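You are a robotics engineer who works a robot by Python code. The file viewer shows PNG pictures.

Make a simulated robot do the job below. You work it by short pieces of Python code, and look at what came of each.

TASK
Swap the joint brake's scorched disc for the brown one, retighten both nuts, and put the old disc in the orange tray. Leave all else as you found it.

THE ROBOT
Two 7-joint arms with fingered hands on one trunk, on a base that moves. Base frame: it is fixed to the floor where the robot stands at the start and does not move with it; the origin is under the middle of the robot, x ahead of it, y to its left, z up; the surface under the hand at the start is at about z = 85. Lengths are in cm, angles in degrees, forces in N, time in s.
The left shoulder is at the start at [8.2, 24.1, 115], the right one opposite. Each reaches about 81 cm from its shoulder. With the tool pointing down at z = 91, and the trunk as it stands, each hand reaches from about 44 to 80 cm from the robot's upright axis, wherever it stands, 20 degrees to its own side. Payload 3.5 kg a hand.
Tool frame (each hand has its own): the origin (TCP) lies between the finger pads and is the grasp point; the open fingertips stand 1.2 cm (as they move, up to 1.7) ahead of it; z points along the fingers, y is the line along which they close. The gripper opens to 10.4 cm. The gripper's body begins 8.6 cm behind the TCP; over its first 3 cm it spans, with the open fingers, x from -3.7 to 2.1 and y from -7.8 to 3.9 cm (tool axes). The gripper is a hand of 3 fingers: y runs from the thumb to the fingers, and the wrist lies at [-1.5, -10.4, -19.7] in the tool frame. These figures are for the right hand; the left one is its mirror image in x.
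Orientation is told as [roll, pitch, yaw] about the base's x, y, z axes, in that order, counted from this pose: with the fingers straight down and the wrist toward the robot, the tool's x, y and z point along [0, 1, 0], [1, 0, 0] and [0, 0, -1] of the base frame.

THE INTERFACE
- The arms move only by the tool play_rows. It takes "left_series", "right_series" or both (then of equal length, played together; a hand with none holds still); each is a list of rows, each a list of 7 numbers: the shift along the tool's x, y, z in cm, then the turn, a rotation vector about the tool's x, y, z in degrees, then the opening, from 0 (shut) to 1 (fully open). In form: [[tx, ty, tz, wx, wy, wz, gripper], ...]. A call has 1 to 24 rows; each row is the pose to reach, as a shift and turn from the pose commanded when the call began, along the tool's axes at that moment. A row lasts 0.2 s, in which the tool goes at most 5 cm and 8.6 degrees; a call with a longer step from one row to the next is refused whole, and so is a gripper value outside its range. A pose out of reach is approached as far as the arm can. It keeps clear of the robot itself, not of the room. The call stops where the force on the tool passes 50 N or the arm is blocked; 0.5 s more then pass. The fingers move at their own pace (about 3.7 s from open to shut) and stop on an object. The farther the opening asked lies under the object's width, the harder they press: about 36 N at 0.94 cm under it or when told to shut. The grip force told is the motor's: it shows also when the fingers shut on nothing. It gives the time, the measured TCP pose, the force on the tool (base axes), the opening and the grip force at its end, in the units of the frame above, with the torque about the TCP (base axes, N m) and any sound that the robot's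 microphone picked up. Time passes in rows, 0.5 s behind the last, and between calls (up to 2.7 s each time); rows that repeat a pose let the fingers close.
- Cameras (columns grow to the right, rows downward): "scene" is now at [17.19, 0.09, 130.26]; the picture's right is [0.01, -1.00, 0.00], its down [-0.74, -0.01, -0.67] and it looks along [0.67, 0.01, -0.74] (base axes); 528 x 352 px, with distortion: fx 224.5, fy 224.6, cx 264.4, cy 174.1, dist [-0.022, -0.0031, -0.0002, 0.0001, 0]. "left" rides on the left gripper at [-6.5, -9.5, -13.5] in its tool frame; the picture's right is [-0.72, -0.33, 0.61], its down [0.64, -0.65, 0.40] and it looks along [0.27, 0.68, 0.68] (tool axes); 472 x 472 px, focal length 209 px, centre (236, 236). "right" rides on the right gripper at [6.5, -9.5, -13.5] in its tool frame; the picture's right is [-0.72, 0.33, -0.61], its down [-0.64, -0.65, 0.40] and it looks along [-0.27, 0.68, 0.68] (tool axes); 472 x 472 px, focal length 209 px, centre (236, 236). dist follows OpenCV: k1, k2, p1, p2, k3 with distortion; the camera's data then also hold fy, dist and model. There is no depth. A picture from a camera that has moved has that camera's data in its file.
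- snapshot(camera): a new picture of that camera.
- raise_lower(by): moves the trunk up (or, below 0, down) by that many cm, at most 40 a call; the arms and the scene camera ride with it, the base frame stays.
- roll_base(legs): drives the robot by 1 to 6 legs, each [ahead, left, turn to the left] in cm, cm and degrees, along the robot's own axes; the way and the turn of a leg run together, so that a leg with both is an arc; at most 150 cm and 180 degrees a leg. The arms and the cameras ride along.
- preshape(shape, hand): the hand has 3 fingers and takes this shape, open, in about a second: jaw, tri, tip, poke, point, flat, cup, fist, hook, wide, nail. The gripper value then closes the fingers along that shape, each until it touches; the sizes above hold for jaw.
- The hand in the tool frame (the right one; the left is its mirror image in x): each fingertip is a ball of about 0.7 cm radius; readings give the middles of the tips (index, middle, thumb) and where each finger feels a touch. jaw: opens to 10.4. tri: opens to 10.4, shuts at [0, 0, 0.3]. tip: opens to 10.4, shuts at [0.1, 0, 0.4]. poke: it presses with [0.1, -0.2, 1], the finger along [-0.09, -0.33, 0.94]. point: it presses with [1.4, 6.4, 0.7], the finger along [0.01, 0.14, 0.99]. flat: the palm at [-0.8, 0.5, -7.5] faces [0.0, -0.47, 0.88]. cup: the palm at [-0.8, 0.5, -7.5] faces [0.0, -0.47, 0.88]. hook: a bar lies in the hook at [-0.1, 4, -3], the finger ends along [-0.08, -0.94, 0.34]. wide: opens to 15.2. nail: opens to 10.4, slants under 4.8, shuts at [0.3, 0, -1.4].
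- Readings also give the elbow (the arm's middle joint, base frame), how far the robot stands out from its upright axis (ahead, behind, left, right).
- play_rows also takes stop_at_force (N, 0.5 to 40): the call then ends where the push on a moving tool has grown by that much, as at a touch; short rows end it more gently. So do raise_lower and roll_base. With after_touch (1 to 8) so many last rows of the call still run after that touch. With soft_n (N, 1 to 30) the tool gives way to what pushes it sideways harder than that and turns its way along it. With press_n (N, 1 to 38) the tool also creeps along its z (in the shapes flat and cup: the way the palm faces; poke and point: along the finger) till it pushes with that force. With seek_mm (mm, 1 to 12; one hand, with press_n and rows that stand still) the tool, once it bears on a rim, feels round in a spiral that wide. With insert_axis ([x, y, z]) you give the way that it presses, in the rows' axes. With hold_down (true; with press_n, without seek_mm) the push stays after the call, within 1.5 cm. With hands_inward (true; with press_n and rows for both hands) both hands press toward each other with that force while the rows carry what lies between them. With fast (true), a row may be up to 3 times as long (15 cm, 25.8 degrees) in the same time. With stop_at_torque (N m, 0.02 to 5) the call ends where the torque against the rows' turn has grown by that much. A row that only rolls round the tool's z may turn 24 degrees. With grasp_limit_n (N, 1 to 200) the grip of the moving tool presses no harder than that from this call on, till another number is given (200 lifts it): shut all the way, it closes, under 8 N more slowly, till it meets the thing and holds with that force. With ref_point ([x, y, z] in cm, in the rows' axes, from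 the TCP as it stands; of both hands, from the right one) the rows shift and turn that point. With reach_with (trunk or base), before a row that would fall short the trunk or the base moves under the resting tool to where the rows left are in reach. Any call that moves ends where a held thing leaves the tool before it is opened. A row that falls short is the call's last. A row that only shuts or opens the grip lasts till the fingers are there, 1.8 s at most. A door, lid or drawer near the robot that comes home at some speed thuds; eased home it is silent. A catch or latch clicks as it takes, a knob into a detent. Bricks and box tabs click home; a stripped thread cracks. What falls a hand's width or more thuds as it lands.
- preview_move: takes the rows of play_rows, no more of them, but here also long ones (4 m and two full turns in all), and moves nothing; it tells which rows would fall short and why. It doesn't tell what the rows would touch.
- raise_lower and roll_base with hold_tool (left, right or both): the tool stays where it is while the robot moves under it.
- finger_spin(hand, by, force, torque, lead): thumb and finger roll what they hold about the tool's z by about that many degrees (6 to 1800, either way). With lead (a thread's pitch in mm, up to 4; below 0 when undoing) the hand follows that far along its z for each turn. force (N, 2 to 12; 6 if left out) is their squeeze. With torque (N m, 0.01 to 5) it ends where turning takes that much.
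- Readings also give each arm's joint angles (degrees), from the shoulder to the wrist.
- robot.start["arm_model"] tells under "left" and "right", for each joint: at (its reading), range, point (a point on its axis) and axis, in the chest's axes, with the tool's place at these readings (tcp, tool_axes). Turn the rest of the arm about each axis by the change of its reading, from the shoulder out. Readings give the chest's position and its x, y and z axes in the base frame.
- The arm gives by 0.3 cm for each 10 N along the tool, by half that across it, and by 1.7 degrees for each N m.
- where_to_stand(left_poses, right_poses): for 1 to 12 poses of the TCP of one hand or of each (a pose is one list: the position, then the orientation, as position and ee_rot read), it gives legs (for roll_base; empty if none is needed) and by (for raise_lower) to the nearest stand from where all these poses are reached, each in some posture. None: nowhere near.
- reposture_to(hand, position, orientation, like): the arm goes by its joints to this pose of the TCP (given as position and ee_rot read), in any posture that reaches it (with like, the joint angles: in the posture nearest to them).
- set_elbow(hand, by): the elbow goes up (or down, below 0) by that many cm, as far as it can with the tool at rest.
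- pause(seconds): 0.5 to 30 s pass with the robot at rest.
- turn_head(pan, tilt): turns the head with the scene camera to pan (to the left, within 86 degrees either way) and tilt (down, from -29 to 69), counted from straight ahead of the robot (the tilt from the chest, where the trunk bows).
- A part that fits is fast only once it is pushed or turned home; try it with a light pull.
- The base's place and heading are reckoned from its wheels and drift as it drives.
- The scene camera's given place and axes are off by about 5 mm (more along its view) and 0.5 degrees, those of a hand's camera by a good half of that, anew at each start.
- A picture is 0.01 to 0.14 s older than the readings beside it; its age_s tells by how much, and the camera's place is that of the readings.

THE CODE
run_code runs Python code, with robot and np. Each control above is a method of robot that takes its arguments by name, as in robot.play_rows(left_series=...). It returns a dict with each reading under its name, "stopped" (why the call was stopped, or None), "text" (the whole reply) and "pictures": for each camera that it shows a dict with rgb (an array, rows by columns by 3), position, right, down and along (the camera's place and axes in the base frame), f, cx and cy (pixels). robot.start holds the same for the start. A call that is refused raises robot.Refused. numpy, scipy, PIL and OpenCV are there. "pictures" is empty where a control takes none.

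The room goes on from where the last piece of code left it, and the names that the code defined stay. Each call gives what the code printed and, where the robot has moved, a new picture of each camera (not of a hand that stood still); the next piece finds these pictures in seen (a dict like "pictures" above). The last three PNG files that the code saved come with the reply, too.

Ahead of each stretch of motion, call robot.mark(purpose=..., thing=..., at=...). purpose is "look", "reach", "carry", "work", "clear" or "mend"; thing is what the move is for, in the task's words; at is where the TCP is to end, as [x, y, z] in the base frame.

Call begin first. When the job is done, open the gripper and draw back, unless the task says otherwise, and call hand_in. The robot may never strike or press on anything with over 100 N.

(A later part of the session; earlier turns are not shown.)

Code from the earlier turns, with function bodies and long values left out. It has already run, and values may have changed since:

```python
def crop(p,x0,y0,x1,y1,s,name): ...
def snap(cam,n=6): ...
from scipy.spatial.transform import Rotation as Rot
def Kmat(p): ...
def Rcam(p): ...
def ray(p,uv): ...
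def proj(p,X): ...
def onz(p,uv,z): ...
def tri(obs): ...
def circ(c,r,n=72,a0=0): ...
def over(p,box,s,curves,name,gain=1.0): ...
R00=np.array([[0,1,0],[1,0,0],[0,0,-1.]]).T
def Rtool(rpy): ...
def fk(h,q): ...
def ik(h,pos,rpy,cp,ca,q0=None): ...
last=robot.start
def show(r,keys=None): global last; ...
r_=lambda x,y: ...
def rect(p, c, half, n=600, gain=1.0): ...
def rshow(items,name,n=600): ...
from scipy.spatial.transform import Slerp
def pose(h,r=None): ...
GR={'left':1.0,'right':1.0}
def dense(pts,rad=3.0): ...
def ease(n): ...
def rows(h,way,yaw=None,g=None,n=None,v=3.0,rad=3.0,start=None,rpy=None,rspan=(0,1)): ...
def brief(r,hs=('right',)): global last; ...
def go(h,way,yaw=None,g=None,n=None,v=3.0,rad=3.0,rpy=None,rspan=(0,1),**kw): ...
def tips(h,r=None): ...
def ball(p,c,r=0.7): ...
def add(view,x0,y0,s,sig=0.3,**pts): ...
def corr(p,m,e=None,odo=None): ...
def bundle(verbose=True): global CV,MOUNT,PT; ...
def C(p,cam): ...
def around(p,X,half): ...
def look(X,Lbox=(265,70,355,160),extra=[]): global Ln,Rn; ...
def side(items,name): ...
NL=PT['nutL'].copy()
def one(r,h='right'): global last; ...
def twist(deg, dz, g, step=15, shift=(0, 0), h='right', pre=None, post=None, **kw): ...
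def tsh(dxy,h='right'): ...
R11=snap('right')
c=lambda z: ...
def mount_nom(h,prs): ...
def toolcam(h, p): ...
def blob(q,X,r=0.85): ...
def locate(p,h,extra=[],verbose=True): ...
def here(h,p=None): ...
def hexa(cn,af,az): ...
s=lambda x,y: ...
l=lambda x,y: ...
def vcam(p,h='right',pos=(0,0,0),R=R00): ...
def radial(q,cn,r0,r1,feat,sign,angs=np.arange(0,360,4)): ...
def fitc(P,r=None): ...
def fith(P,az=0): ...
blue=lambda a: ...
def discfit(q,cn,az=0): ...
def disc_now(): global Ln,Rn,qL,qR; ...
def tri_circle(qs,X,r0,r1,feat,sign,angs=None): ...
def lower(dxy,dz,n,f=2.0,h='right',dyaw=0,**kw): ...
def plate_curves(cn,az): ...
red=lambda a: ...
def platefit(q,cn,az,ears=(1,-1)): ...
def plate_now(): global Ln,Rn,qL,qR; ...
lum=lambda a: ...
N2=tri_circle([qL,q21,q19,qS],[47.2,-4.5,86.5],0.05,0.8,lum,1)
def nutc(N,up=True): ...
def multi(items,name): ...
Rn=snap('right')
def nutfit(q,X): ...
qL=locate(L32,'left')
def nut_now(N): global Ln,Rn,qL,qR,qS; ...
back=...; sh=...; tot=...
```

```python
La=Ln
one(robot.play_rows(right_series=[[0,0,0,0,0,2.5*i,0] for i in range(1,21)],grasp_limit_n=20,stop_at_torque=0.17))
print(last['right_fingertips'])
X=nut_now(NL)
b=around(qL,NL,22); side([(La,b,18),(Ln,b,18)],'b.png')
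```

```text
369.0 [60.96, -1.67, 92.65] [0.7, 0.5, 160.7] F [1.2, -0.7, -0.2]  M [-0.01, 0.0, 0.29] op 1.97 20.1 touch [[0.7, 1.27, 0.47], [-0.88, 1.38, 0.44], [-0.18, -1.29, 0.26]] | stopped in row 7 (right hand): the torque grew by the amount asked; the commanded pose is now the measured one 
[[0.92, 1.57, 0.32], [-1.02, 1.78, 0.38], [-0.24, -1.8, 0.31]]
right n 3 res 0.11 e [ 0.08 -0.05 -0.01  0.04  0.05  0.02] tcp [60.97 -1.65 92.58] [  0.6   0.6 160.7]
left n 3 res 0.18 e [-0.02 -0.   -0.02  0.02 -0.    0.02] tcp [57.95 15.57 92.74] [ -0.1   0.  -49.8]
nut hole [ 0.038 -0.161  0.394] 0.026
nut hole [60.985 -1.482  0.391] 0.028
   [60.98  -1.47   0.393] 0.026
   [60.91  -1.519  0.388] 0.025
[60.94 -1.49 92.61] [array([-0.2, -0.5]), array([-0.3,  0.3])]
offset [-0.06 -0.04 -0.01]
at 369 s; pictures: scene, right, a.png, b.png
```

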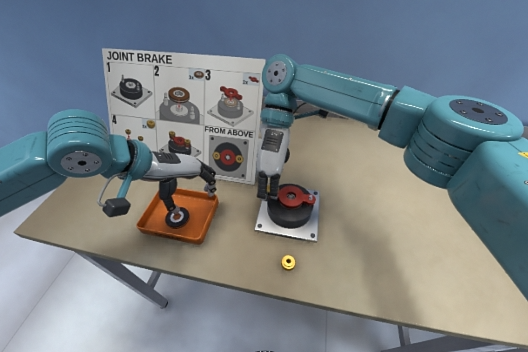

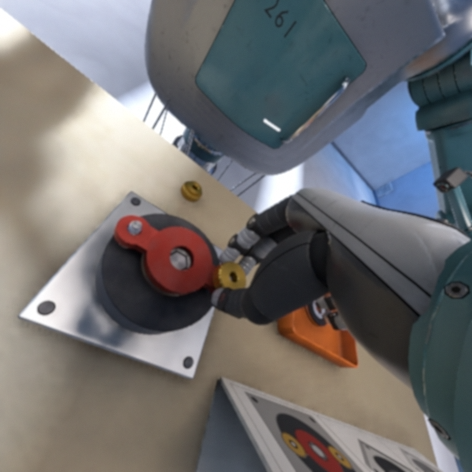

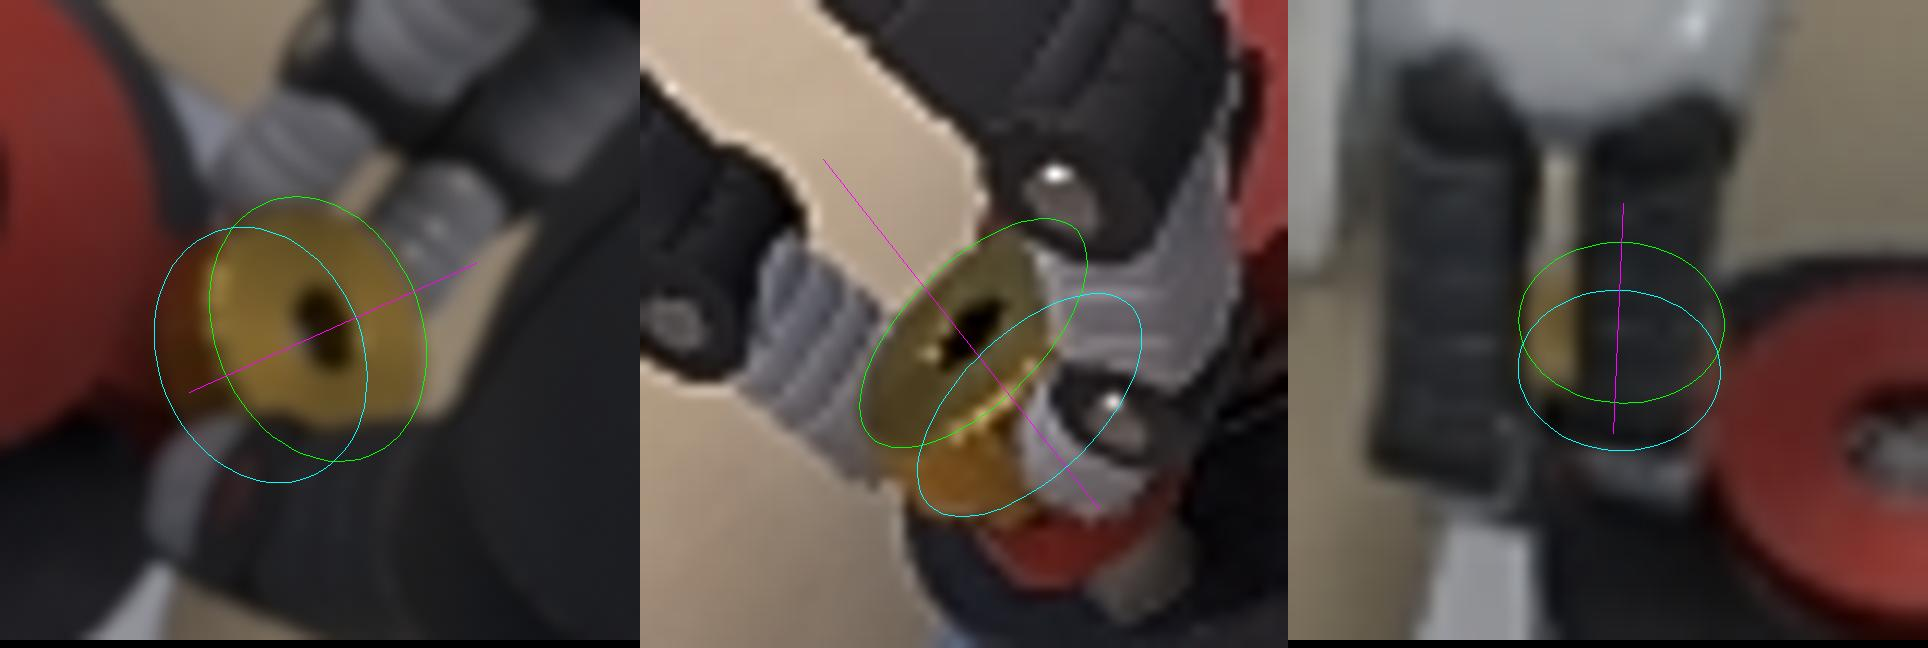

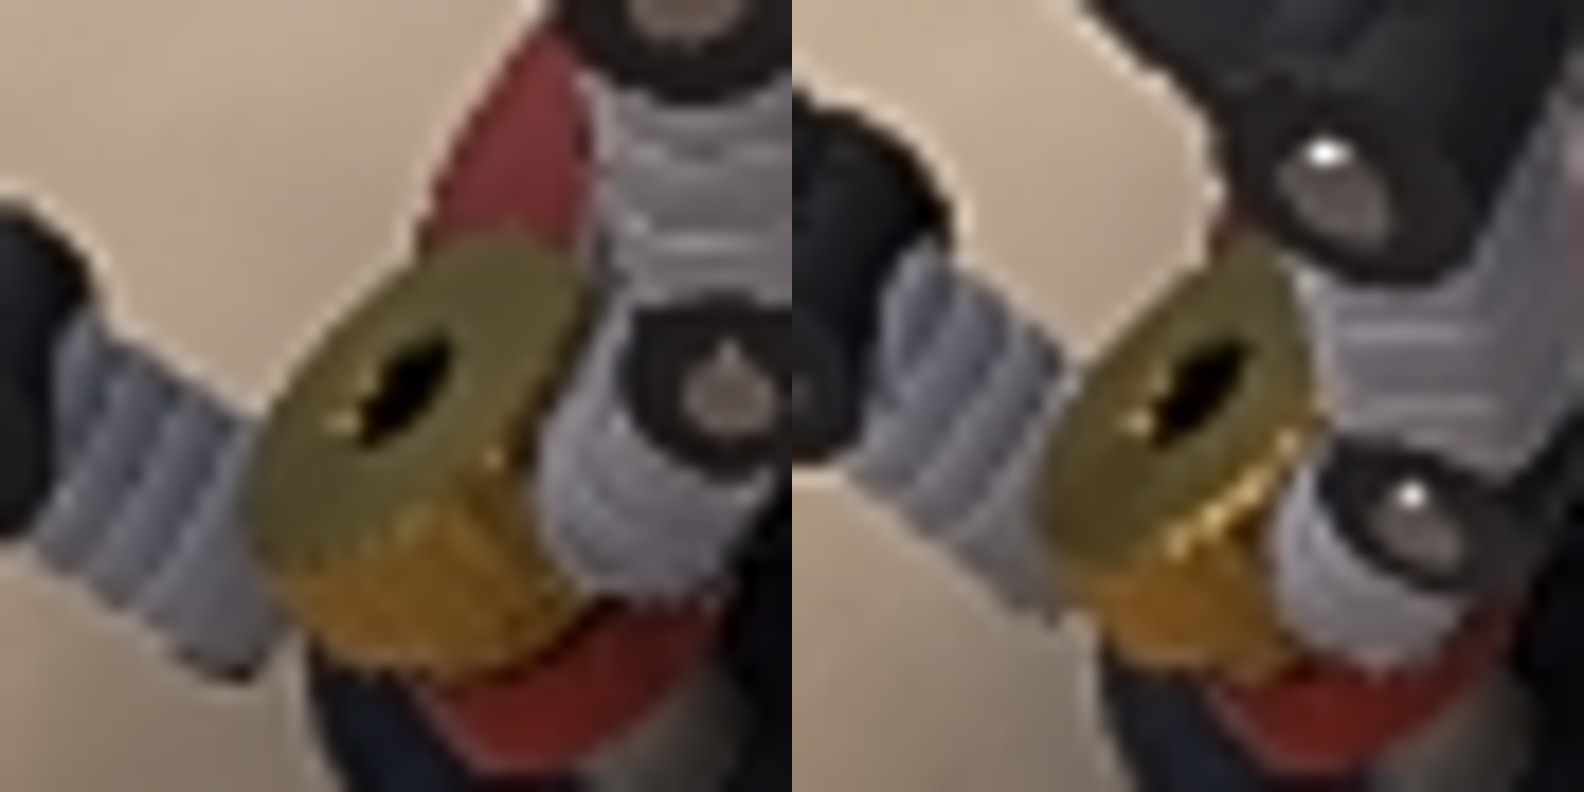

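```python
def rpy_of(R): return Rot.from_matrix(R@R00.T).as_euler('xyz',degrees=True)
def Rh(h,phi,psi=0,el=0):
    # horizontal tool; phi: wrist side from 'up' toward the robot; psi: yaw of the common axis; el: right hand points down by el
    z=np.array([0,1. if h=='right' else -1.,0]); y=-np.array([-np.sin(np.radians(phi)),0,np.cos(np.radians(phi))]); x=np.cross(y,z)
    return Rot.from_euler('xz',[-el,psi],degrees=True).as_matrix()@np.array([x,y,z]).T
cp=np.array(last['chest position']);ca=last['chest axes']
import warnings; warnings.filterwarnings('ignore')
def ikpath(h,poses,q0,n=8):
    q=np.array(q0); out=[]
    for (p0,Ra),(p1,Rb) in zip(poses[:-1],poses[1:]):
        sl=Slerp([0,1],Rot.from_matrix([Ra,Rb])); worst=0
        for t in np.linspace(0,1,n+1)[1:]:
            q,e,el=ik(h,np.array(p0)*(1-t)+np.array(p1)*t,rpy_of(sl(t).as_matrix()),cp,ca,q); worst=max(worst,e)
        out.append((q.astype(int).tolist(),float(worst),el.astype(int).tolist()))
    return out
H=np.array([58,14,97.])
for pl,pr in [(0,102),(20,122),(39,141),(102,0),(122,20),(141,39)]:
  for el in (0,20):
    print(pl,pr,el)
    print('  L',ikpath('left',[pose('left'),([47.4,-4.5,90],Rtool([0,0,-70])),(H,Rh('left',pl,0,el))],last['left_joint angles'],5))
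    print('  R',ikpath('right',[pose('right'),([58,-8,99],Rtool([0,0,40])),(H,Rh('right',pr,0,el))],last['right_joint angles'],5)[1:])
```

```text
0 102 0
  L [([83, 23, -87, 129, 54, -67, 37], 0.0, [49, 33, 107]), ([54, 63, -49, 113, 114, -62, 123], 0.0, [34, 50, 105])]
  R [([25, 10, -49, 107, 19, -12, 80], 0.0, [31, -27, 87])]
0 102 20
  L [([83, 23, -87, 129, 54, -67, 37], 0.0, [49, 33, 107]), ([27, 47, -19, 105, 118, -71, 110], 0.0, [30, 46, 96])]
  R [([37, 14, -55, 116, 12, -39, 89], 0.0, [37, -29, 90])]
20 122 0
  L [([83, 23, -87, 129, 54, -67, 37], 0.0, [49, 33, 107]), ([37, 63, -33, 120, 102, -54, 113], 0.0, [31, 50, 103])]
  R [([37, 17, -64, 99, 58, 14, 36], 0.0, [36, -30, 90])]
20 122 20
  L [([83, 23, -87, 129, 54, -67, 37], 0.0, [49, 33, 107]), ([16, 42, -8, 112, 108, -64, 98], 0.0, [27, 44, 93])]
  R [([38, 17, -57, 111, 17, -19, 70], 0.0, [37, -31, 90])]
39 141 0
  L [([83, 23, -87, 129, 54, -67, 37], 0.0, [49, 33, 107]), ([19, 56, -16, 124, 90, -50, 100], 0.0, [27, 49, 99])]
  R [([43, 16, -69, 89, 34, 29, 48], 0.0, [39, -30, 91])]
39 141 20
  L [([83, 23, -87, 129, 54, -67, 37], 0.0, [49, 33, 107]), ([8, 34, -1, 116, 101, -58, 83], 0.0, [24, 41, 90])]
  R [([47, 21, -66, 104, 38, 1, 41], 0.0, [40, -33, 93])]
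102 0 0
  L [([83, 23, -87, 129, 54, -67, 37], 0.0, [49, 33, 107]), ([2, 19, 6, 116, 104, -50, 9], 0.0, [21, 34, 87])]
  R [([52, 9, -48, 104, 66, -74, 156], 0.0, [43, -27, 94])]
102 0 20
  L [([83, 23, -87, 129, 54, -67, 37], 0.0, [49, 33, 107]), ([2, 7, 8, 106, 120, -55, -2], 0.0, [20, 28, 85])]
  R [([74, 9, -64, 100, 72, -81, 171], 0.0, [49, -26, 103])]
122 20 0
  L [([83, 23, -87, 129, 54, -67, 37], 0.0, [49, 33, 107]), ([6, 12, 9, 107, 116, -59, -20], 0.0, [22, 31, 86])]
  R [([43, 6, -45, 111, 48, -73, 143], 0.0, [40, -25, 91])]
122 20 20
  L [([83, 23, -87, 129, 54, -67, 37], 0.0, [49, 33, 107]), ([6, 2, 9, 97, 130, -64, -29], 0.0, [22, 26, 85])]
  R [([64, 6, -58, 108, 51, -87, 157], 0.0, [47, -25, 99])]
141 39 0
  L [([83, 23, -87, 129, 54, -67, 37], 0.0, [49, 33, 107]), ([11, 9, 10, 98, 125, -70, -43], 0.0, [25, 29, 86])]
  R [([36, 6, -45, 116, 34, -66, 129], 0.0, [37, -25, 89])]
141 39 20
  L [([83, 23, -87, 129, 54, -67, 37], 0.0, [49, 33, 107]), ([11, 0, 10, 87, 137, -76, -50], 0.0, [25, 24, 85])]
  R [([55, 6, -56, 114, 36, -85, 142], 0.0, [44, -25, 95])]
at 369 s; pictures: none, as the robot has not moved
```

```python
def rel(h,p,R,g,start=None):
    p0,Rs=start or pose(h); return [float(x) for x in np.r_[Rs.T@(np.array(p)-p0),np.degrees(Rot.from_matrix(Rs.T@R).as_rotvec()),g]]
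H=np.array([58,18,98.]); EL=22
RL=Rh('left',5,0,EL);RR=Rh('right',107,0,EL)
print(rpy_of(RL),rpy_of(RR))
ll=[rel('left',[47.4,-4.5,94],Rtool([0,0,-70]),.36),rel('left',[47.4,-4.5,86.2],Rtool([0,0,-70]),.36),rel('left',[47.4,-4.5,96],Rtool([0,0,-70]),.22),rel('left',H,Rtool([0,0,-85]),.22),rel('left',H,RL,.22),rel('left',H,RL,.22),rel('left',H,RL,.22)]
W=rel('right',[60,-22,100],Rtool([0,0,60]),.4)
rr=[W,W,W,W,rel('right',H-10*RR[:,2],RR,.4),rel('right',H-4*RR[:,2],RR,.4),rel('right',H-1.1*RR[:,2],RR,.4)]
print(robot.preview_move(left_series=ll,right_series=rr)['text'])
```

```text
[-167.82680306   67.46650222  -76.8543076 ] [ 67.09657939 -15.72868159   6.53354558]
every row is in reach
left fingertips at the last pose, as now bent (base frame): [[59.3, 16.2, 94.8], [57.6, 16.2, 94.7], [57.7, 19.2, 101.8]]
right fingertips at the last pose, as now bent (base frame): [[59.4, 17.9, 99.4], [60.1, 17.3, 97.8], [56.5, 17.1, 97.6]]
at 369 s; pictures: scene
```

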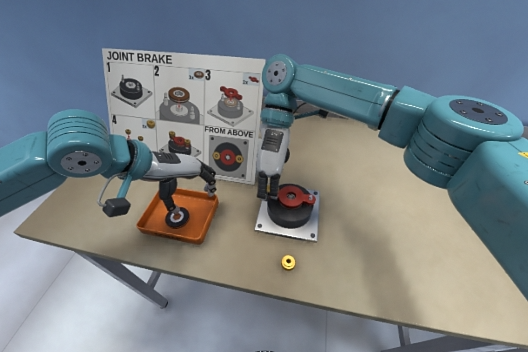

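```python
robot.mark(purpose='clear',thing='left nut',at=[62,-14,100])
one(robot.play_rows(right_series=[[0,0,0,0,0,0,0.38]])); GR['right']=0.38
robot.mark(purpose='mend',thing='right nut',at=[47.43,-4.6,86.2])
p,_=pose('right')
rr=rows('right',[[p[0],p[1],98],[62,-14,100]],70,0.4,n=16,rad=3,rspan=(0.08,1)); rr+=[rr[-1]]*3
st=here('left')
ll=[[0,0,0,0,0,0,0.4]]*6+rows('left',[[47.43,-4.6,92],[47.43,-4.6,87]],-70,0.38,n=13,rad=4,start=st)
pv=robot.preview_move(left_series=ll,right_series=rr)['text']; assert pv.startswith('every'),pv
r=robot.play_rows(left_series=ll,right_series=rr); one(r);one(r,'left'); print(r['left_joint angles'],r['left_elbow'],r['right_joint angles'],r['right_elbow'])
Ln=snap('left');q=locate(Ln,'left'); X=nutfit(q,N2); off=X+[0.02,-0.05,0]-q['tcp'][0]; print(off)
over(q,around(q,X,50),8,nutc(X,0),'a.png')
```

```text
370.4 [60.96, -1.67, 92.64] [0.6, 0.4, 160.3] F [0.0, -0.4, -0.4] [-0.24, -0.13, -0.01] M [0.01, -0.01, -0.03] op 3.9 0.1 touch None | None 
374.7 [62.05, -14.01, 99.89] [0.2, -0.2, 70.3] F [-0.6, 0.8, -0.3]  M [0.01, 0.03, -0.06] op 4.04 0.0 touch None | None 
374.7 [47.41, -4.6, 86.95] [0.0, 0.0, -70.1] F [1.3, -0.3, -0.3]  M [0.02, 0.0, 0.01] op 4.01 0.1 touch None | None 
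[65.0, 21.9, -76.1, 126.9, 47.0, -74.8, 26.2] [45.77, 32.76, 99.38] [108.4, 51.8, -92.9, 108.5, 106.2, -56.0, -16.5] [42.29, -45.85, 118.47]
left n 1 res 0.02 e [ 0.02  0.02  0.02  0.02  0.02 -0.01] tcp [47.36 -4.55 87.02] [  0.    0.1 -70. ]
nut hole [47.372 -4.518  0.43 ] 0.01
[ 0.0292693  -0.01447359 -0.69079454]
at 375 s; pictures: scene, right, left, a.png
```

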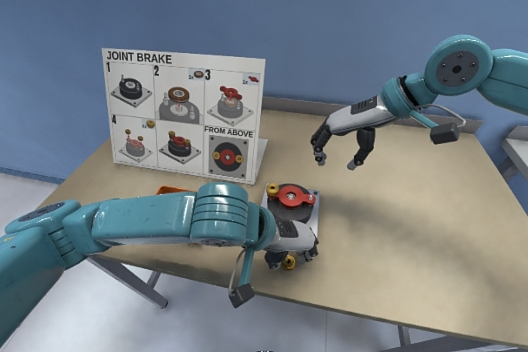

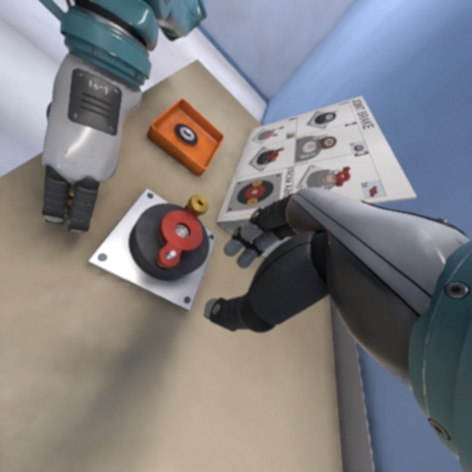

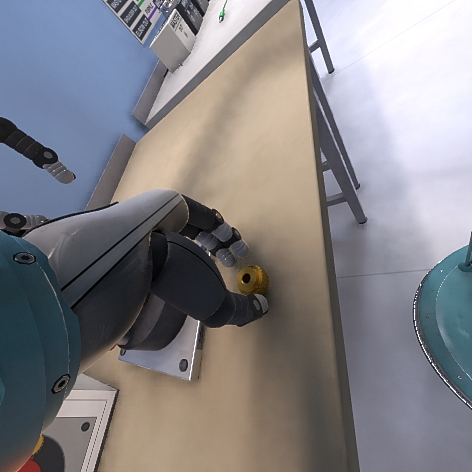

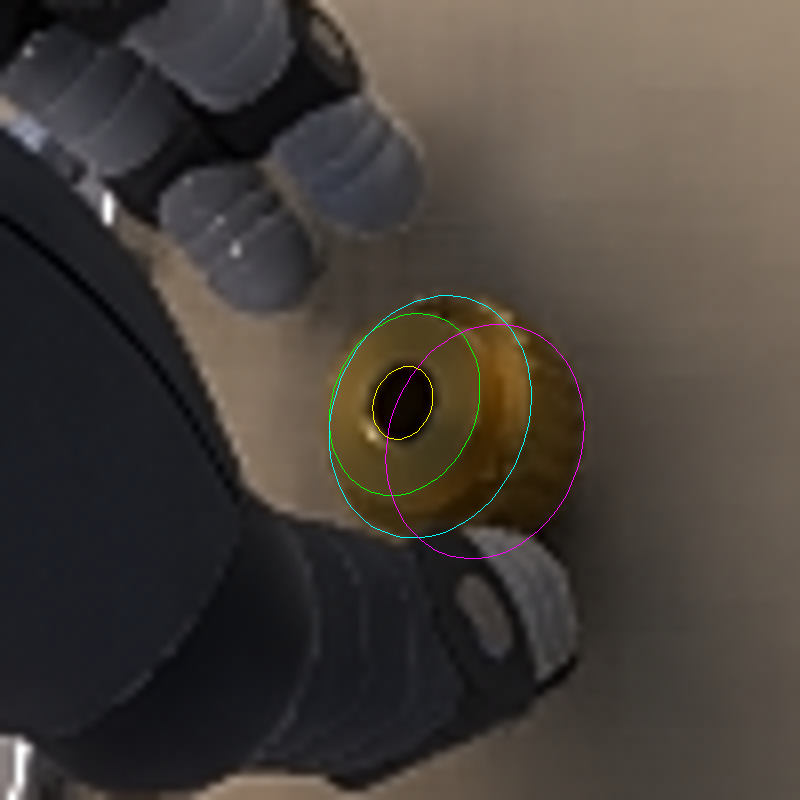

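```python
lower(off[:2],1.15,8,f=1.5,h='left')
one(robot.play_rows(left_series=[[0,0,0,0,0,0,0.0]],grasp_limit_n=8),'left'); GR['left']=0
print(last['left_fingertips']); L36=snap('left')
t=last.get('left_touch')
if t and all(x is not None for x in t) and 1.8<last['left_opening']<2.8:
    one(robot.play_rows(left_series=[[0,0,-1.2*e,0,0,0,0] for e in ease(4)]),'left'); print(last['left_fingertips'])
L37=snap('left')
for p in (L36,L37): nutfit(vcam(p,'left'),[0,0,0.15])
side([(L36,(205,235,285,320),9),(L37,(205,235,285,320),9)],'a.png')
```

```text
376.6 [47.46, -4.64, 86.28] [0.0, 0.1, -70.0] F [-0.7, -0.9, -0.7]  M [-0.02, 0.01, 0.02] op 4.03 0.0 touch None | stopped in row 7 (left hand): the force on the tool changed by as much as was asked; the commanded pose now lies on the row's line, as far along as the tool got 
378.2 [47.44, -4.63, 86.3] [0.0, 0.1, -70.1] F [-0.1, 0.4, 2.0] [-0.37, 0.47, 1.02] M [0.01, -0.03, 0.0] op 2.23 5.9 touch [[-0.71, 1.29, 0.4], [0.7, 1.29, 0.38], [-0.04, -1.48, 0.48]] | None 
[[-0.85, 1.85, 0.39], [0.89, 1.81, 0.41], [0.01, -2.03, 0.33]]
379.5 [47.6, -4.64, 87.34] [0.0, 0.1, -70.0] F [-0.1, -0.4, -0.5]  M [-0.03, -0.05, 0.04] op 2.32 8.4 touch [[-0.73, 1.31, 0.47], [0.69, 1.28, 0.24], [-0.01, -1.43, 0.29]] | None 
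[[-0.85, 1.85, 0.39], [0.94, 1.8, 0.26], [-0.02, -1.92, 0.3]]
nut hole [0.028 0.007 0.417] 0.014
nut hole [ 0.073 -0.016  0.417] 0.013
at 379 s; pictures: scene, left, a.png
```

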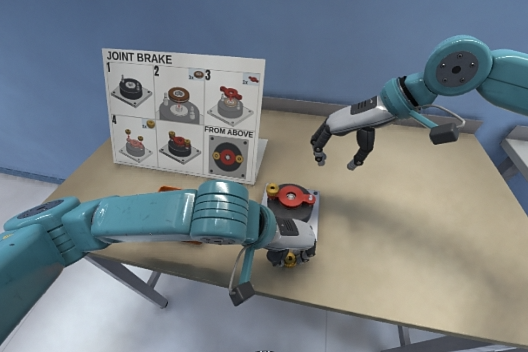

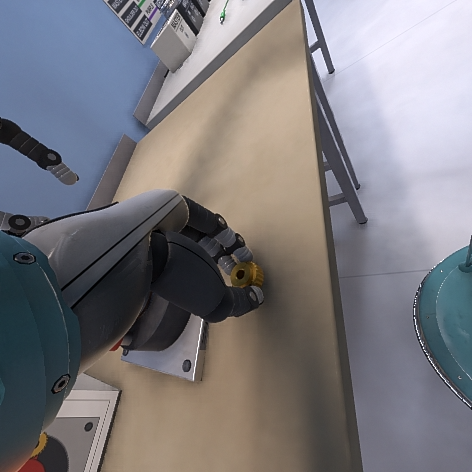

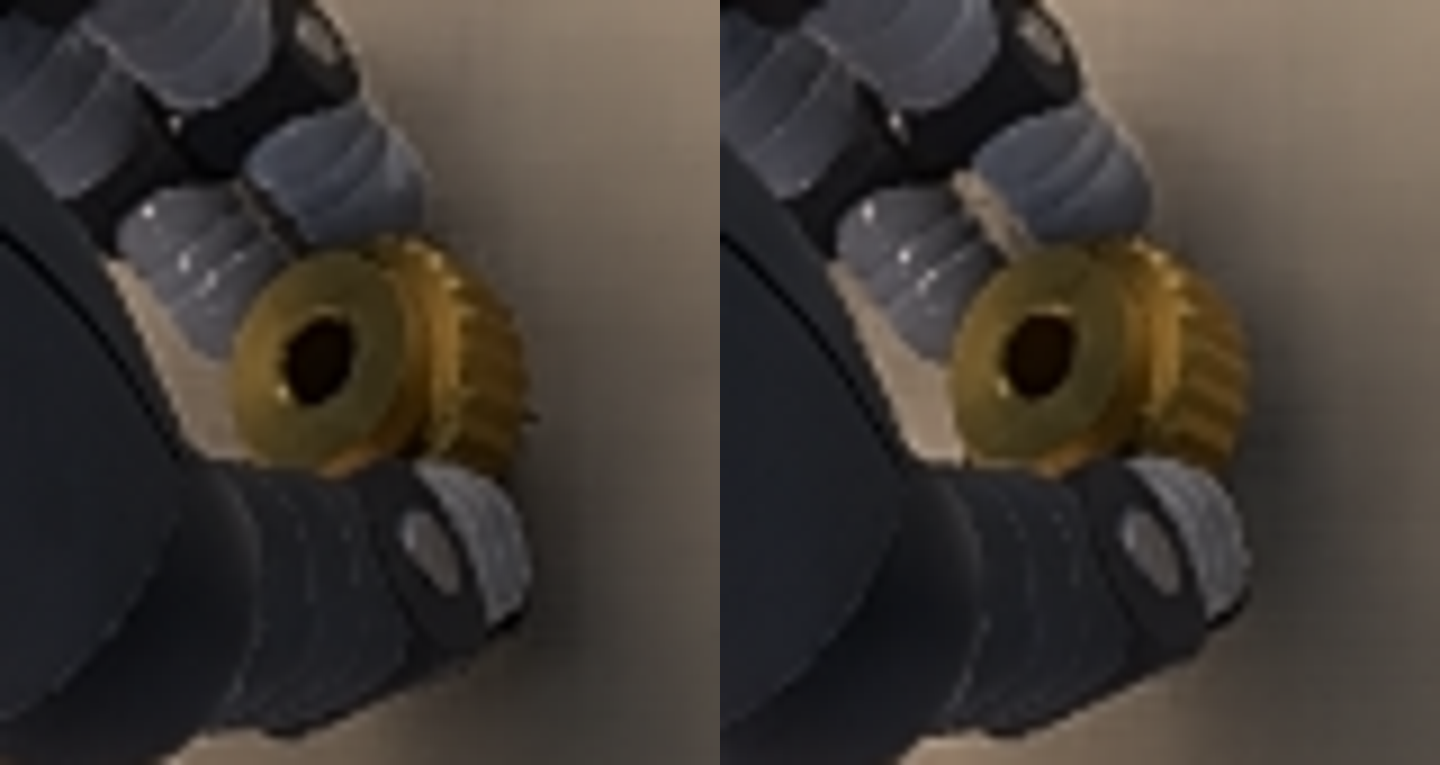

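```python
robot.mark(purpose='mend',thing='right nut',at=H.tolist())
ll=rows('left',[[48.5,-3,96],H],None,0.0,n=24,rad=5,rpy=rpy_of(RL),rspan=(0.22,1))
p0,Rs=pose('left'); body=np.array([[-6.5,-9.5,-13.5],[1.5,-10.4,-19.7],[2,5.5,-5],[-2,5.5,-5],[3.7,3.9,-11.6],[-2,3.9,-11.6]])
for x in ll[5::3]: print((p0+Rs@x[:3]).round(0),((p0+Rs@x[:3])+body@(Rs@Rot.from_rotvec(np.radians(x[3:6])).as_matrix()).T).round(0).tolist())
pv=robot.preview_move(left_series=ll)['text']; assert pv.startswith('every'),pv
r38=one(robot.play_rows(left_series=ll),'left'); print(last['left_joint angles'],last['left_elbow'],last['left_fingertips'])
L38=snap('left'); nutfit(vcam(L38,'left'),[0,0,0.15])
```

```text
[48. -3. 93.] [[39.0, 3.0, 107.0], [46.0, 7.0, 113.0], [52.0, -8.0, 98.0], [48.0, -9.0, 98.0], [53.0, -6.0, 105.0], [48.0, -8.0, 105.0]]
[50. -0. 96.] [[44.0, 6.0, 112.0], [52.0, 11.0, 115.0], [56.0, -3.0, 99.0], [53.0, -6.0, 101.0], [58.0, -0.0, 105.0], [54.0, -3.0, 107.0]]
[52.  4. 97.] [[52.0, 11.0, 113.0], [58.0, 19.0, 112.0], [59.0, 4.0, 97.0], [58.0, 1.0, 100.0], [63.0, 8.0, 100.0], [61.0, 5.0, 104.0]]
[54.  9. 97.] [[59.0, 18.0, 111.0], [60.0, 27.0, 107.0], [60.0, 10.0, 94.0], [61.0, 8.0, 97.0], [63.0, 17.0, 95.0], [65.0, 13.0, 99.0]]
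[56. 13. 97.] [[63.0, 25.0, 108.0], [60.0, 34.0, 103.0], [59.0, 16.0, 91.0], [62.0, 14.0, 94.0], [61.0, 23.0, 91.0], [65.0, 21.0, 94.0]]
[57. 16. 98.] [[64.0, 31.0, 104.0], [57.0, 38.0, 101.0], [58.0, 19.0, 91.0], [61.0, 18.0, 92.0], [57.0, 26.0, 90.0], [62.0, 25.0, 91.0]]
[58. 18. 98.] [[64.0, 34.0, 102.0], [56.0, 40.0, 100.0], [56.0, 21.0, 91.0], [60.0, 21.0, 91.0], [55.0, 27.0, 90.0], [60.0, 27.0, 90.0]]
Traceback (most recent call last):
  File "code60", line 7, in <module>
    r38=one(robot.play_rows(left_series=ll),'left'); print(last['left_joint angles'],last['left_elbow'],last['left_fingertips'])
            ~~~~~~~~~~~~~~~^^^^^^^^^^^^^^^^
Refused: row 8 steps farther than a row can; nothing moved
at 379 s; pictures: scene
```

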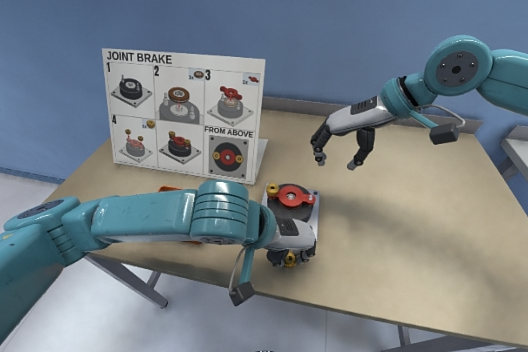

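```python
p0,Rs=pose('left'); sl=Slerp([0,1],Rot.from_matrix([Rs,RL])); print(np.degrees(Rot.from_matrix(Rs.T@RL).magnitude()))
Rm=sl(0.68).as_matrix(); Pm=np.array([56,14,98.])
ll=rows('left',[[48.5,-3,96],Pm],None,0.0,n=24,rad=5,rpy=rpy_of(Rm),rspan=(0.2,1))
pv=robot.preview_move(left_series=ll)['text']; assert pv.startswith('every'),pv
one(robot.play_rows(left_series=ll),'left'); assert not last['stopped']
ll=rows('left',[H],None,0.0,n=11,rpy=rpy_of(RL)); ll+=[ll[-1]]*9
rr=rows('right',[H-8*RR[:,2]],None,0.38,n=20,rpy=rpy_of(RR))
pv=robot.preview_move(left_series=ll,right_series=rr)['text']; assert pv.startswith('every'),pv
r38=brief(robot.play_rows(left_series=ll,right_series=rr),('left','right'))
L38=snap('left');R38=snap('right');S38=snap('scene'); nutfit(vcam(L38,'left'),[0,0,0.15])
```

```text
166.0858302507657
384.8 [55.81, 14.02, 97.98] [-87.3, 46.9, -35.9] F [0.7, 0.2, -1.1]  M [0.01, 0.03, 0.0] op 2.24 8.1 touch [[-0.71, 1.27, 0.36], [0.67, 1.36, 0.25], [-0.05, -1.4, 0.37]] | None 
time: 389.3
left_position: [58.2, 18.08, 97.91]
left_ee_rot: [-168.1, 67.6, -77.3]
left_ft_force: [-0.5, -0.2, 0.1]
left_moment: [0.0, -0.01, -0.01]
left_opening: 2.16
left_finger_force: 7.9
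left_shape: tri
left_fingertips: [[-0.89, 1.67, 0.38], [0.98, 1.64, 0.34], [0.05, -1.99, 0.29]]
left_touch: [[-0.76, 1.33, 0.36], [0.69, 1.36, 0.23], [-0.12, -1.36, 0.3]]
left_joint angles: [35.2, 64.4, -37.4, 102.6, 140.4, -60.1, 89.7]
left_elbow: [30.03, 50.55, 103.34]
right_position: [58.04, 10.51, 100.93]
right_ee_rot: [67.1, -15.8, 6.3]
right_ft_force: [-0.8, -0.6, 0.5]
right_moment: [0.03, -0.01, -0.04]
right_opening: 3.9
right_finger_force: 0.0
right_shape: tri
right_fingertips: [[0.91, 2.59, 0.44], [-0.96, 2.74, 0.36], [-0.08, -2.85, 0.28]]
right_joint angles: [51.1, 25.7, -62.7, 123.5, 11.4, -39.1, 101.6]
right_elbow: [41.3, -34.86, 95.15]
left joints allow a turn about the tool's z of: [200.0, -80.0]
right joints allow a turn about the tool's z of: [120.0, -330.0]
chest position: [19.71, -0.02, 115.83]

nut hole [-0.121  0.141  0.3  ] 0.027
at 389 s; pictures: scene, right, left
```

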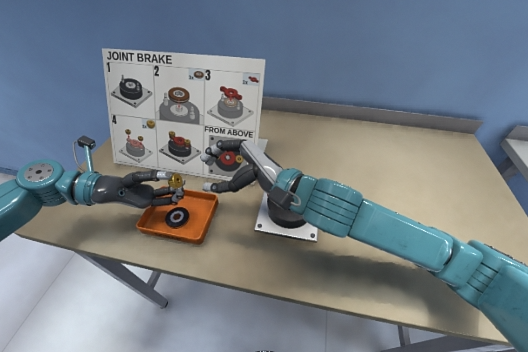

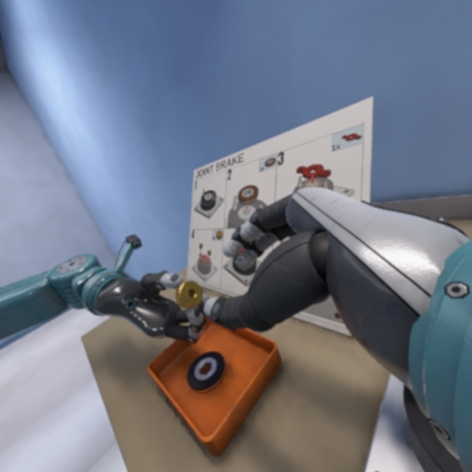

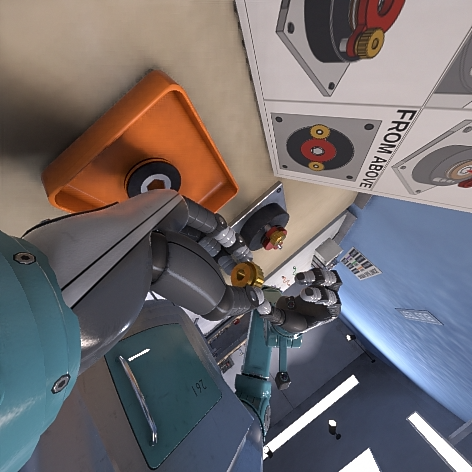

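```python
def circ3(cn,R,r): t=np.linspace(0,2*np.pi,60)[:,None]; return cn+r*(np.cos(t)*R[:,0]+np.sin(t)*R[:,1])
def hand_check():
    global Ln,Rn,Sn
    Ln=snap('left');Rn=snap('right');Sn=snap('scene')
    pl,Rl=pose('left');pr,Rr=pose('right')
    face=pl+Rl@[0,0.03,1.42]; f=Rr.T@(face-pr); print('face in right tool (readings)',f.round(2),'axis',(Rr.T@Rl[:,2]).round(3))
    vq=vcam(Rn); X=nutfit(vq,R00@f); print('face in right tool (camera)',(R00.T@X).round(2))
    TL=tips('left');TR=tips('right'); print('left tips in right tool',((TL-pr)@Rr).round(2).tolist())
    cs=[circ3(face,Rl,1.4),circ3(face-1.05*Rl[:,2],Rl,1.4),circ3(face-1.57*Rl[:,2],Rl,1.05)]
    its=[]
    for p,h,half,s in [(Rn,'right',45,7),(Ln,'left',55,6),(Sn,'scene',32,10)]:
        q=C(p,h); its.append((q,(face+pr)/2,half,s,cs+[ball(q,t,0.65) for t in TR]))
    multi(its,'a.png'); return f,R00.T@X
f,fc=hand_check()
side([(L37,(205,235,285,320),9),(Ln,(205,235,285,320),9)],'b.png')
```

```text
face in right tool (readings) [-0.04  0.13  6.73] axis [-0.002  0.001 -1.   ]
nut hole [0.005 0.203 0.353] 0.009
face in right tool (camera) [0.2  0.   6.73]
left tips in right tool [[-1.83, 0.65, 7.78], [-1.4, -1.17, 7.81], [1.95, 0.5, 7.86]]
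at 389 s; pictures: a.png, b.png
```

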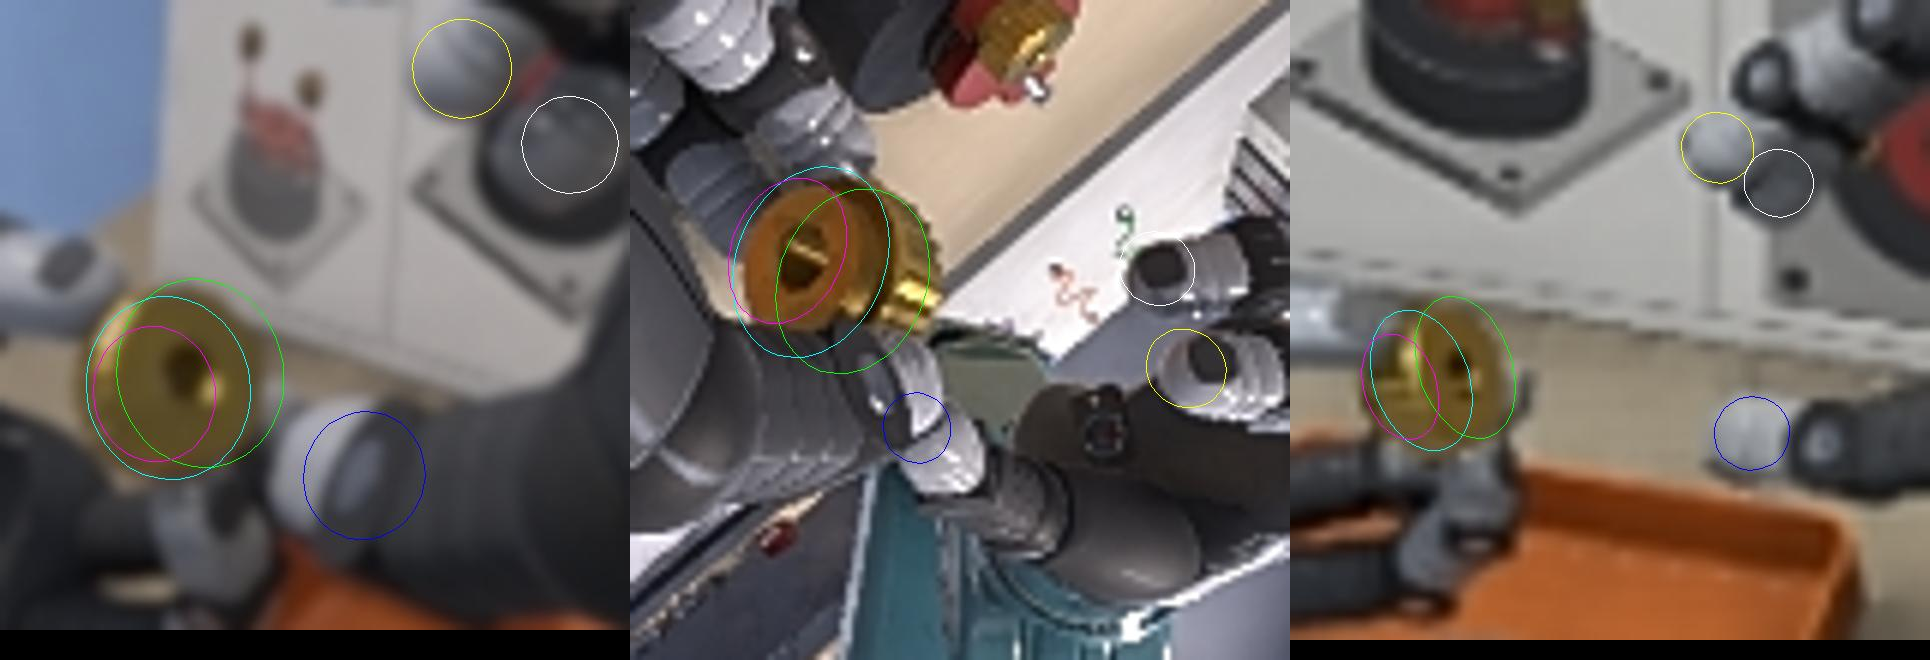

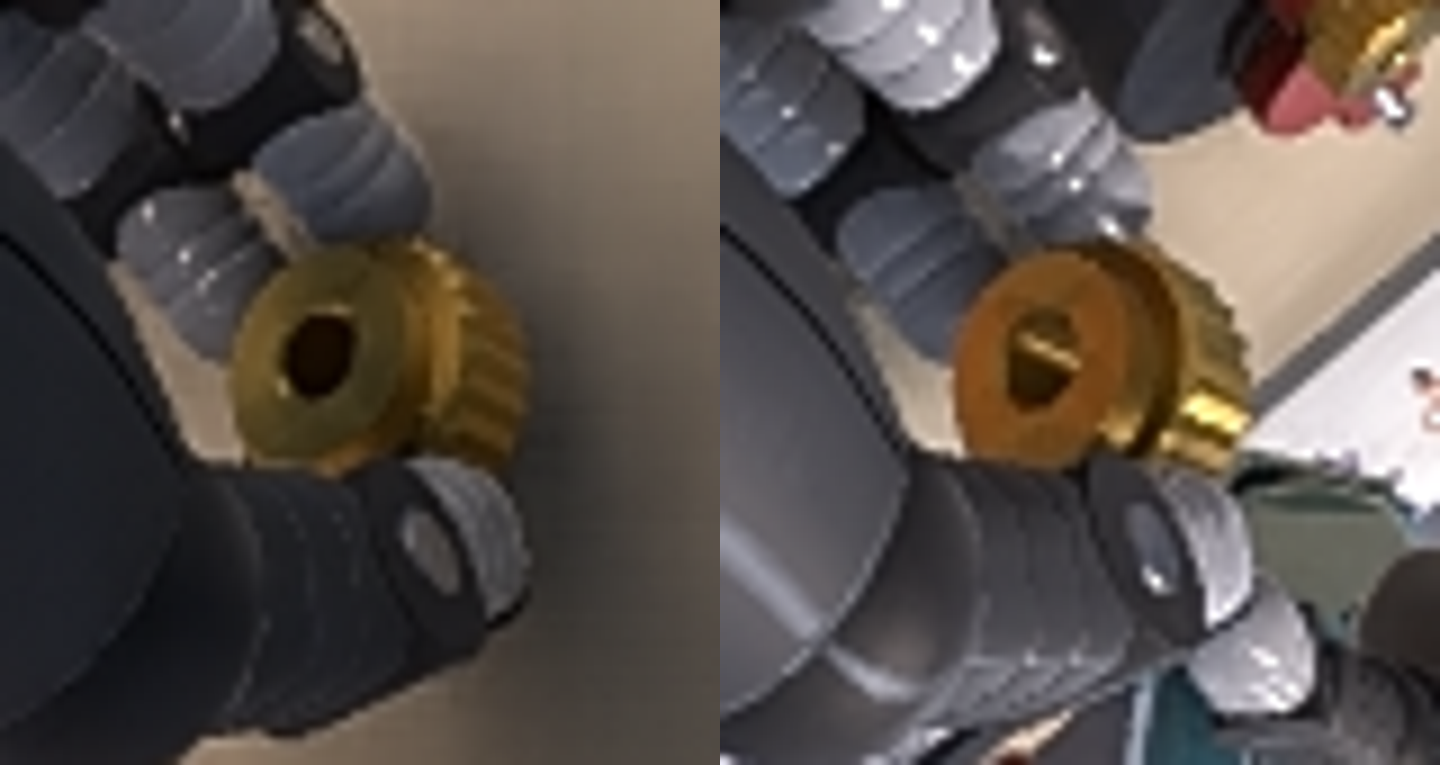

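```python
robot.mark(purpose='mend',thing='right nut',at=(H-1.1*RR[:,2]).round(1).tolist())
one(robot.play_rows(right_series=[[0.08*e,0.1*e,5.1*e,0,0,2*e,0.38] for e in ease(6)]))
f,fc=hand_check()
```

```text
390.8 [58.08, 15.36, 99.14] [67.2, -14.0, 5.9] F [0.5, 0.9, -0.3]  M [0.02, 0.01, 0.0] op 3.9 0.1 touch None | None 
face in right tool (readings) [-0.18  0.09  1.57] axis [-0.002 -0.005 -1.   ]
nut hole [ 0.43  -0.401  0.41 ] 0.089
face in right tool (camera) [-0.4   0.43  1.57]
left tips in right tool [[-1.95, 0.67, 2.61], [-1.58, -1.16, 2.66], [1.82, 0.41, 2.7]]
at 391 s; pictures: scene, right, a.png
```

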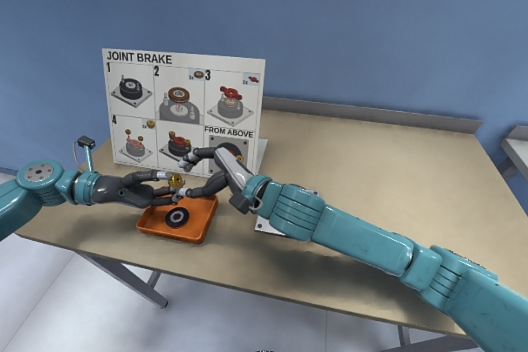

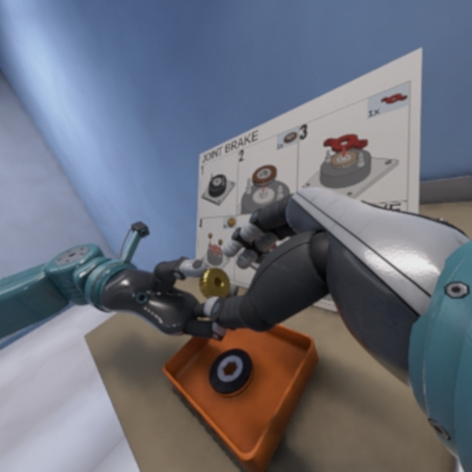

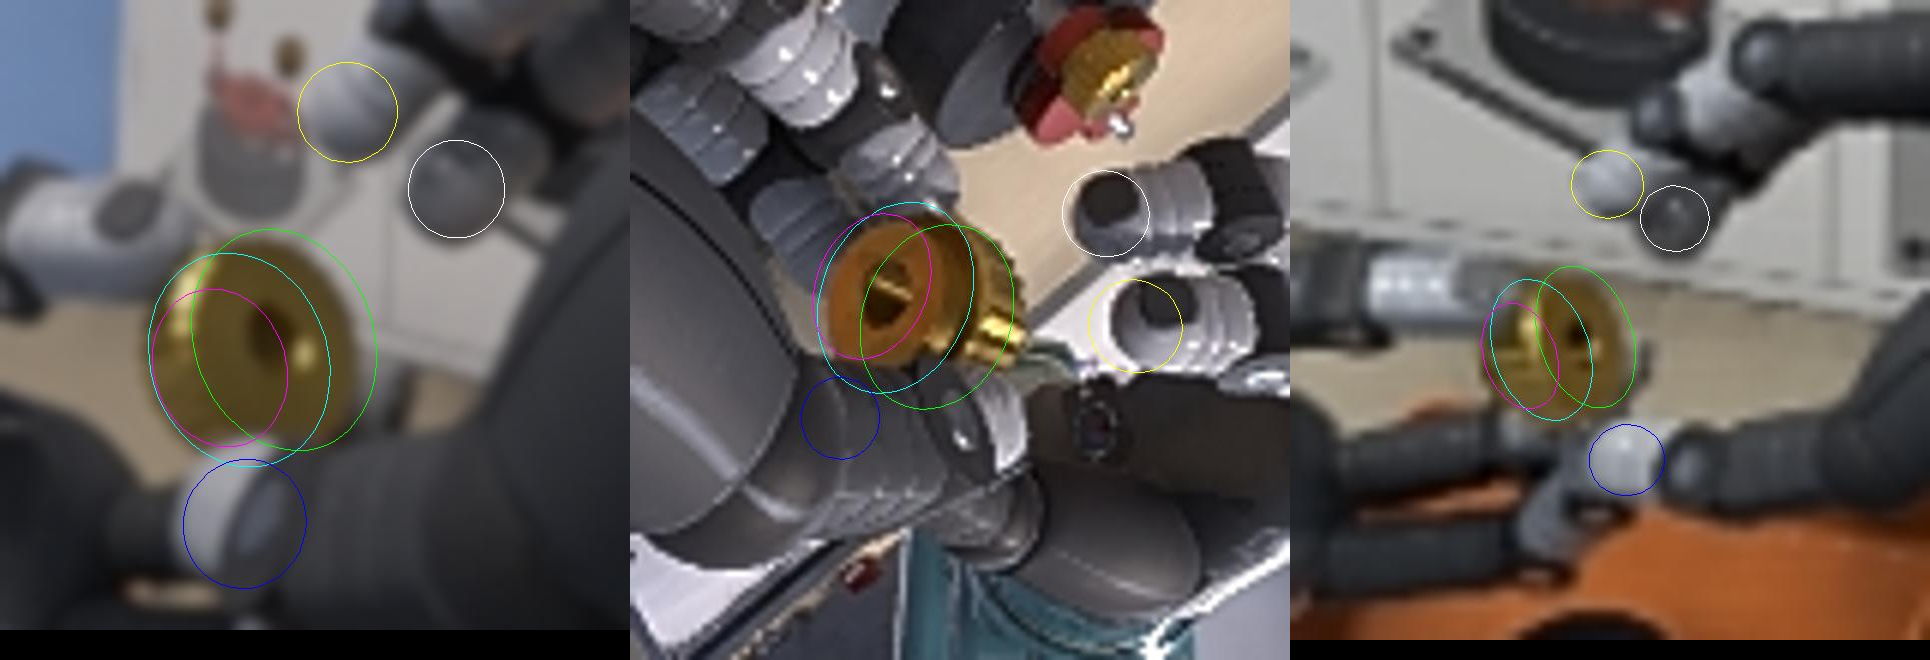

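```python
r=one(robot.play_rows(right_series=[[-0.12*min(1,2*e),0.1*min(1,2*e),1.85*e,0,0,0,0.34] for e in ease(5)],stop_at_force=3)); one(r,'left')
f,fc=hand_check()
side([(R11,(195,235,275,320),8),(Rn,(195,235,275,320),8),(Ln,(205,230,295,320),7.5)],'b.png')
```

```text
392.3 [58.26, 17.11, 98.28] [67.3, -14.0, 5.9] F [0.0, -0.5, -0.5]  M [-0.01, 0.02, 0.03] op 3.62 0.1 touch None | None 
392.3 [58.21, 18.1, 97.94] [-168.0, 67.6, -77.2] F [0.0, 0.0, -1.6]  M [-0.01, 0.02, -0.01] op 2.16 8.5 touch [[-0.72, 1.32, 0.43], [0.67, 1.27, 0.35], [-0.09, -1.39, 0.31]] | None 
face in right tool (readings) [ 0.04 -0.04 -0.37] axis [-0.001 -0.005 -1.   ]
nut hole [ 0.259 -0.247  0.354] 0.103
face in right tool (camera) [-0.25  0.26 -0.37]
left tips in right tool [[-1.74, 0.54, 0.66], [-1.37, -1.29, 0.71], [2.03, 0.27, 0.75]]
at 392 s; pictures: scene, right, a.png, b.png
```

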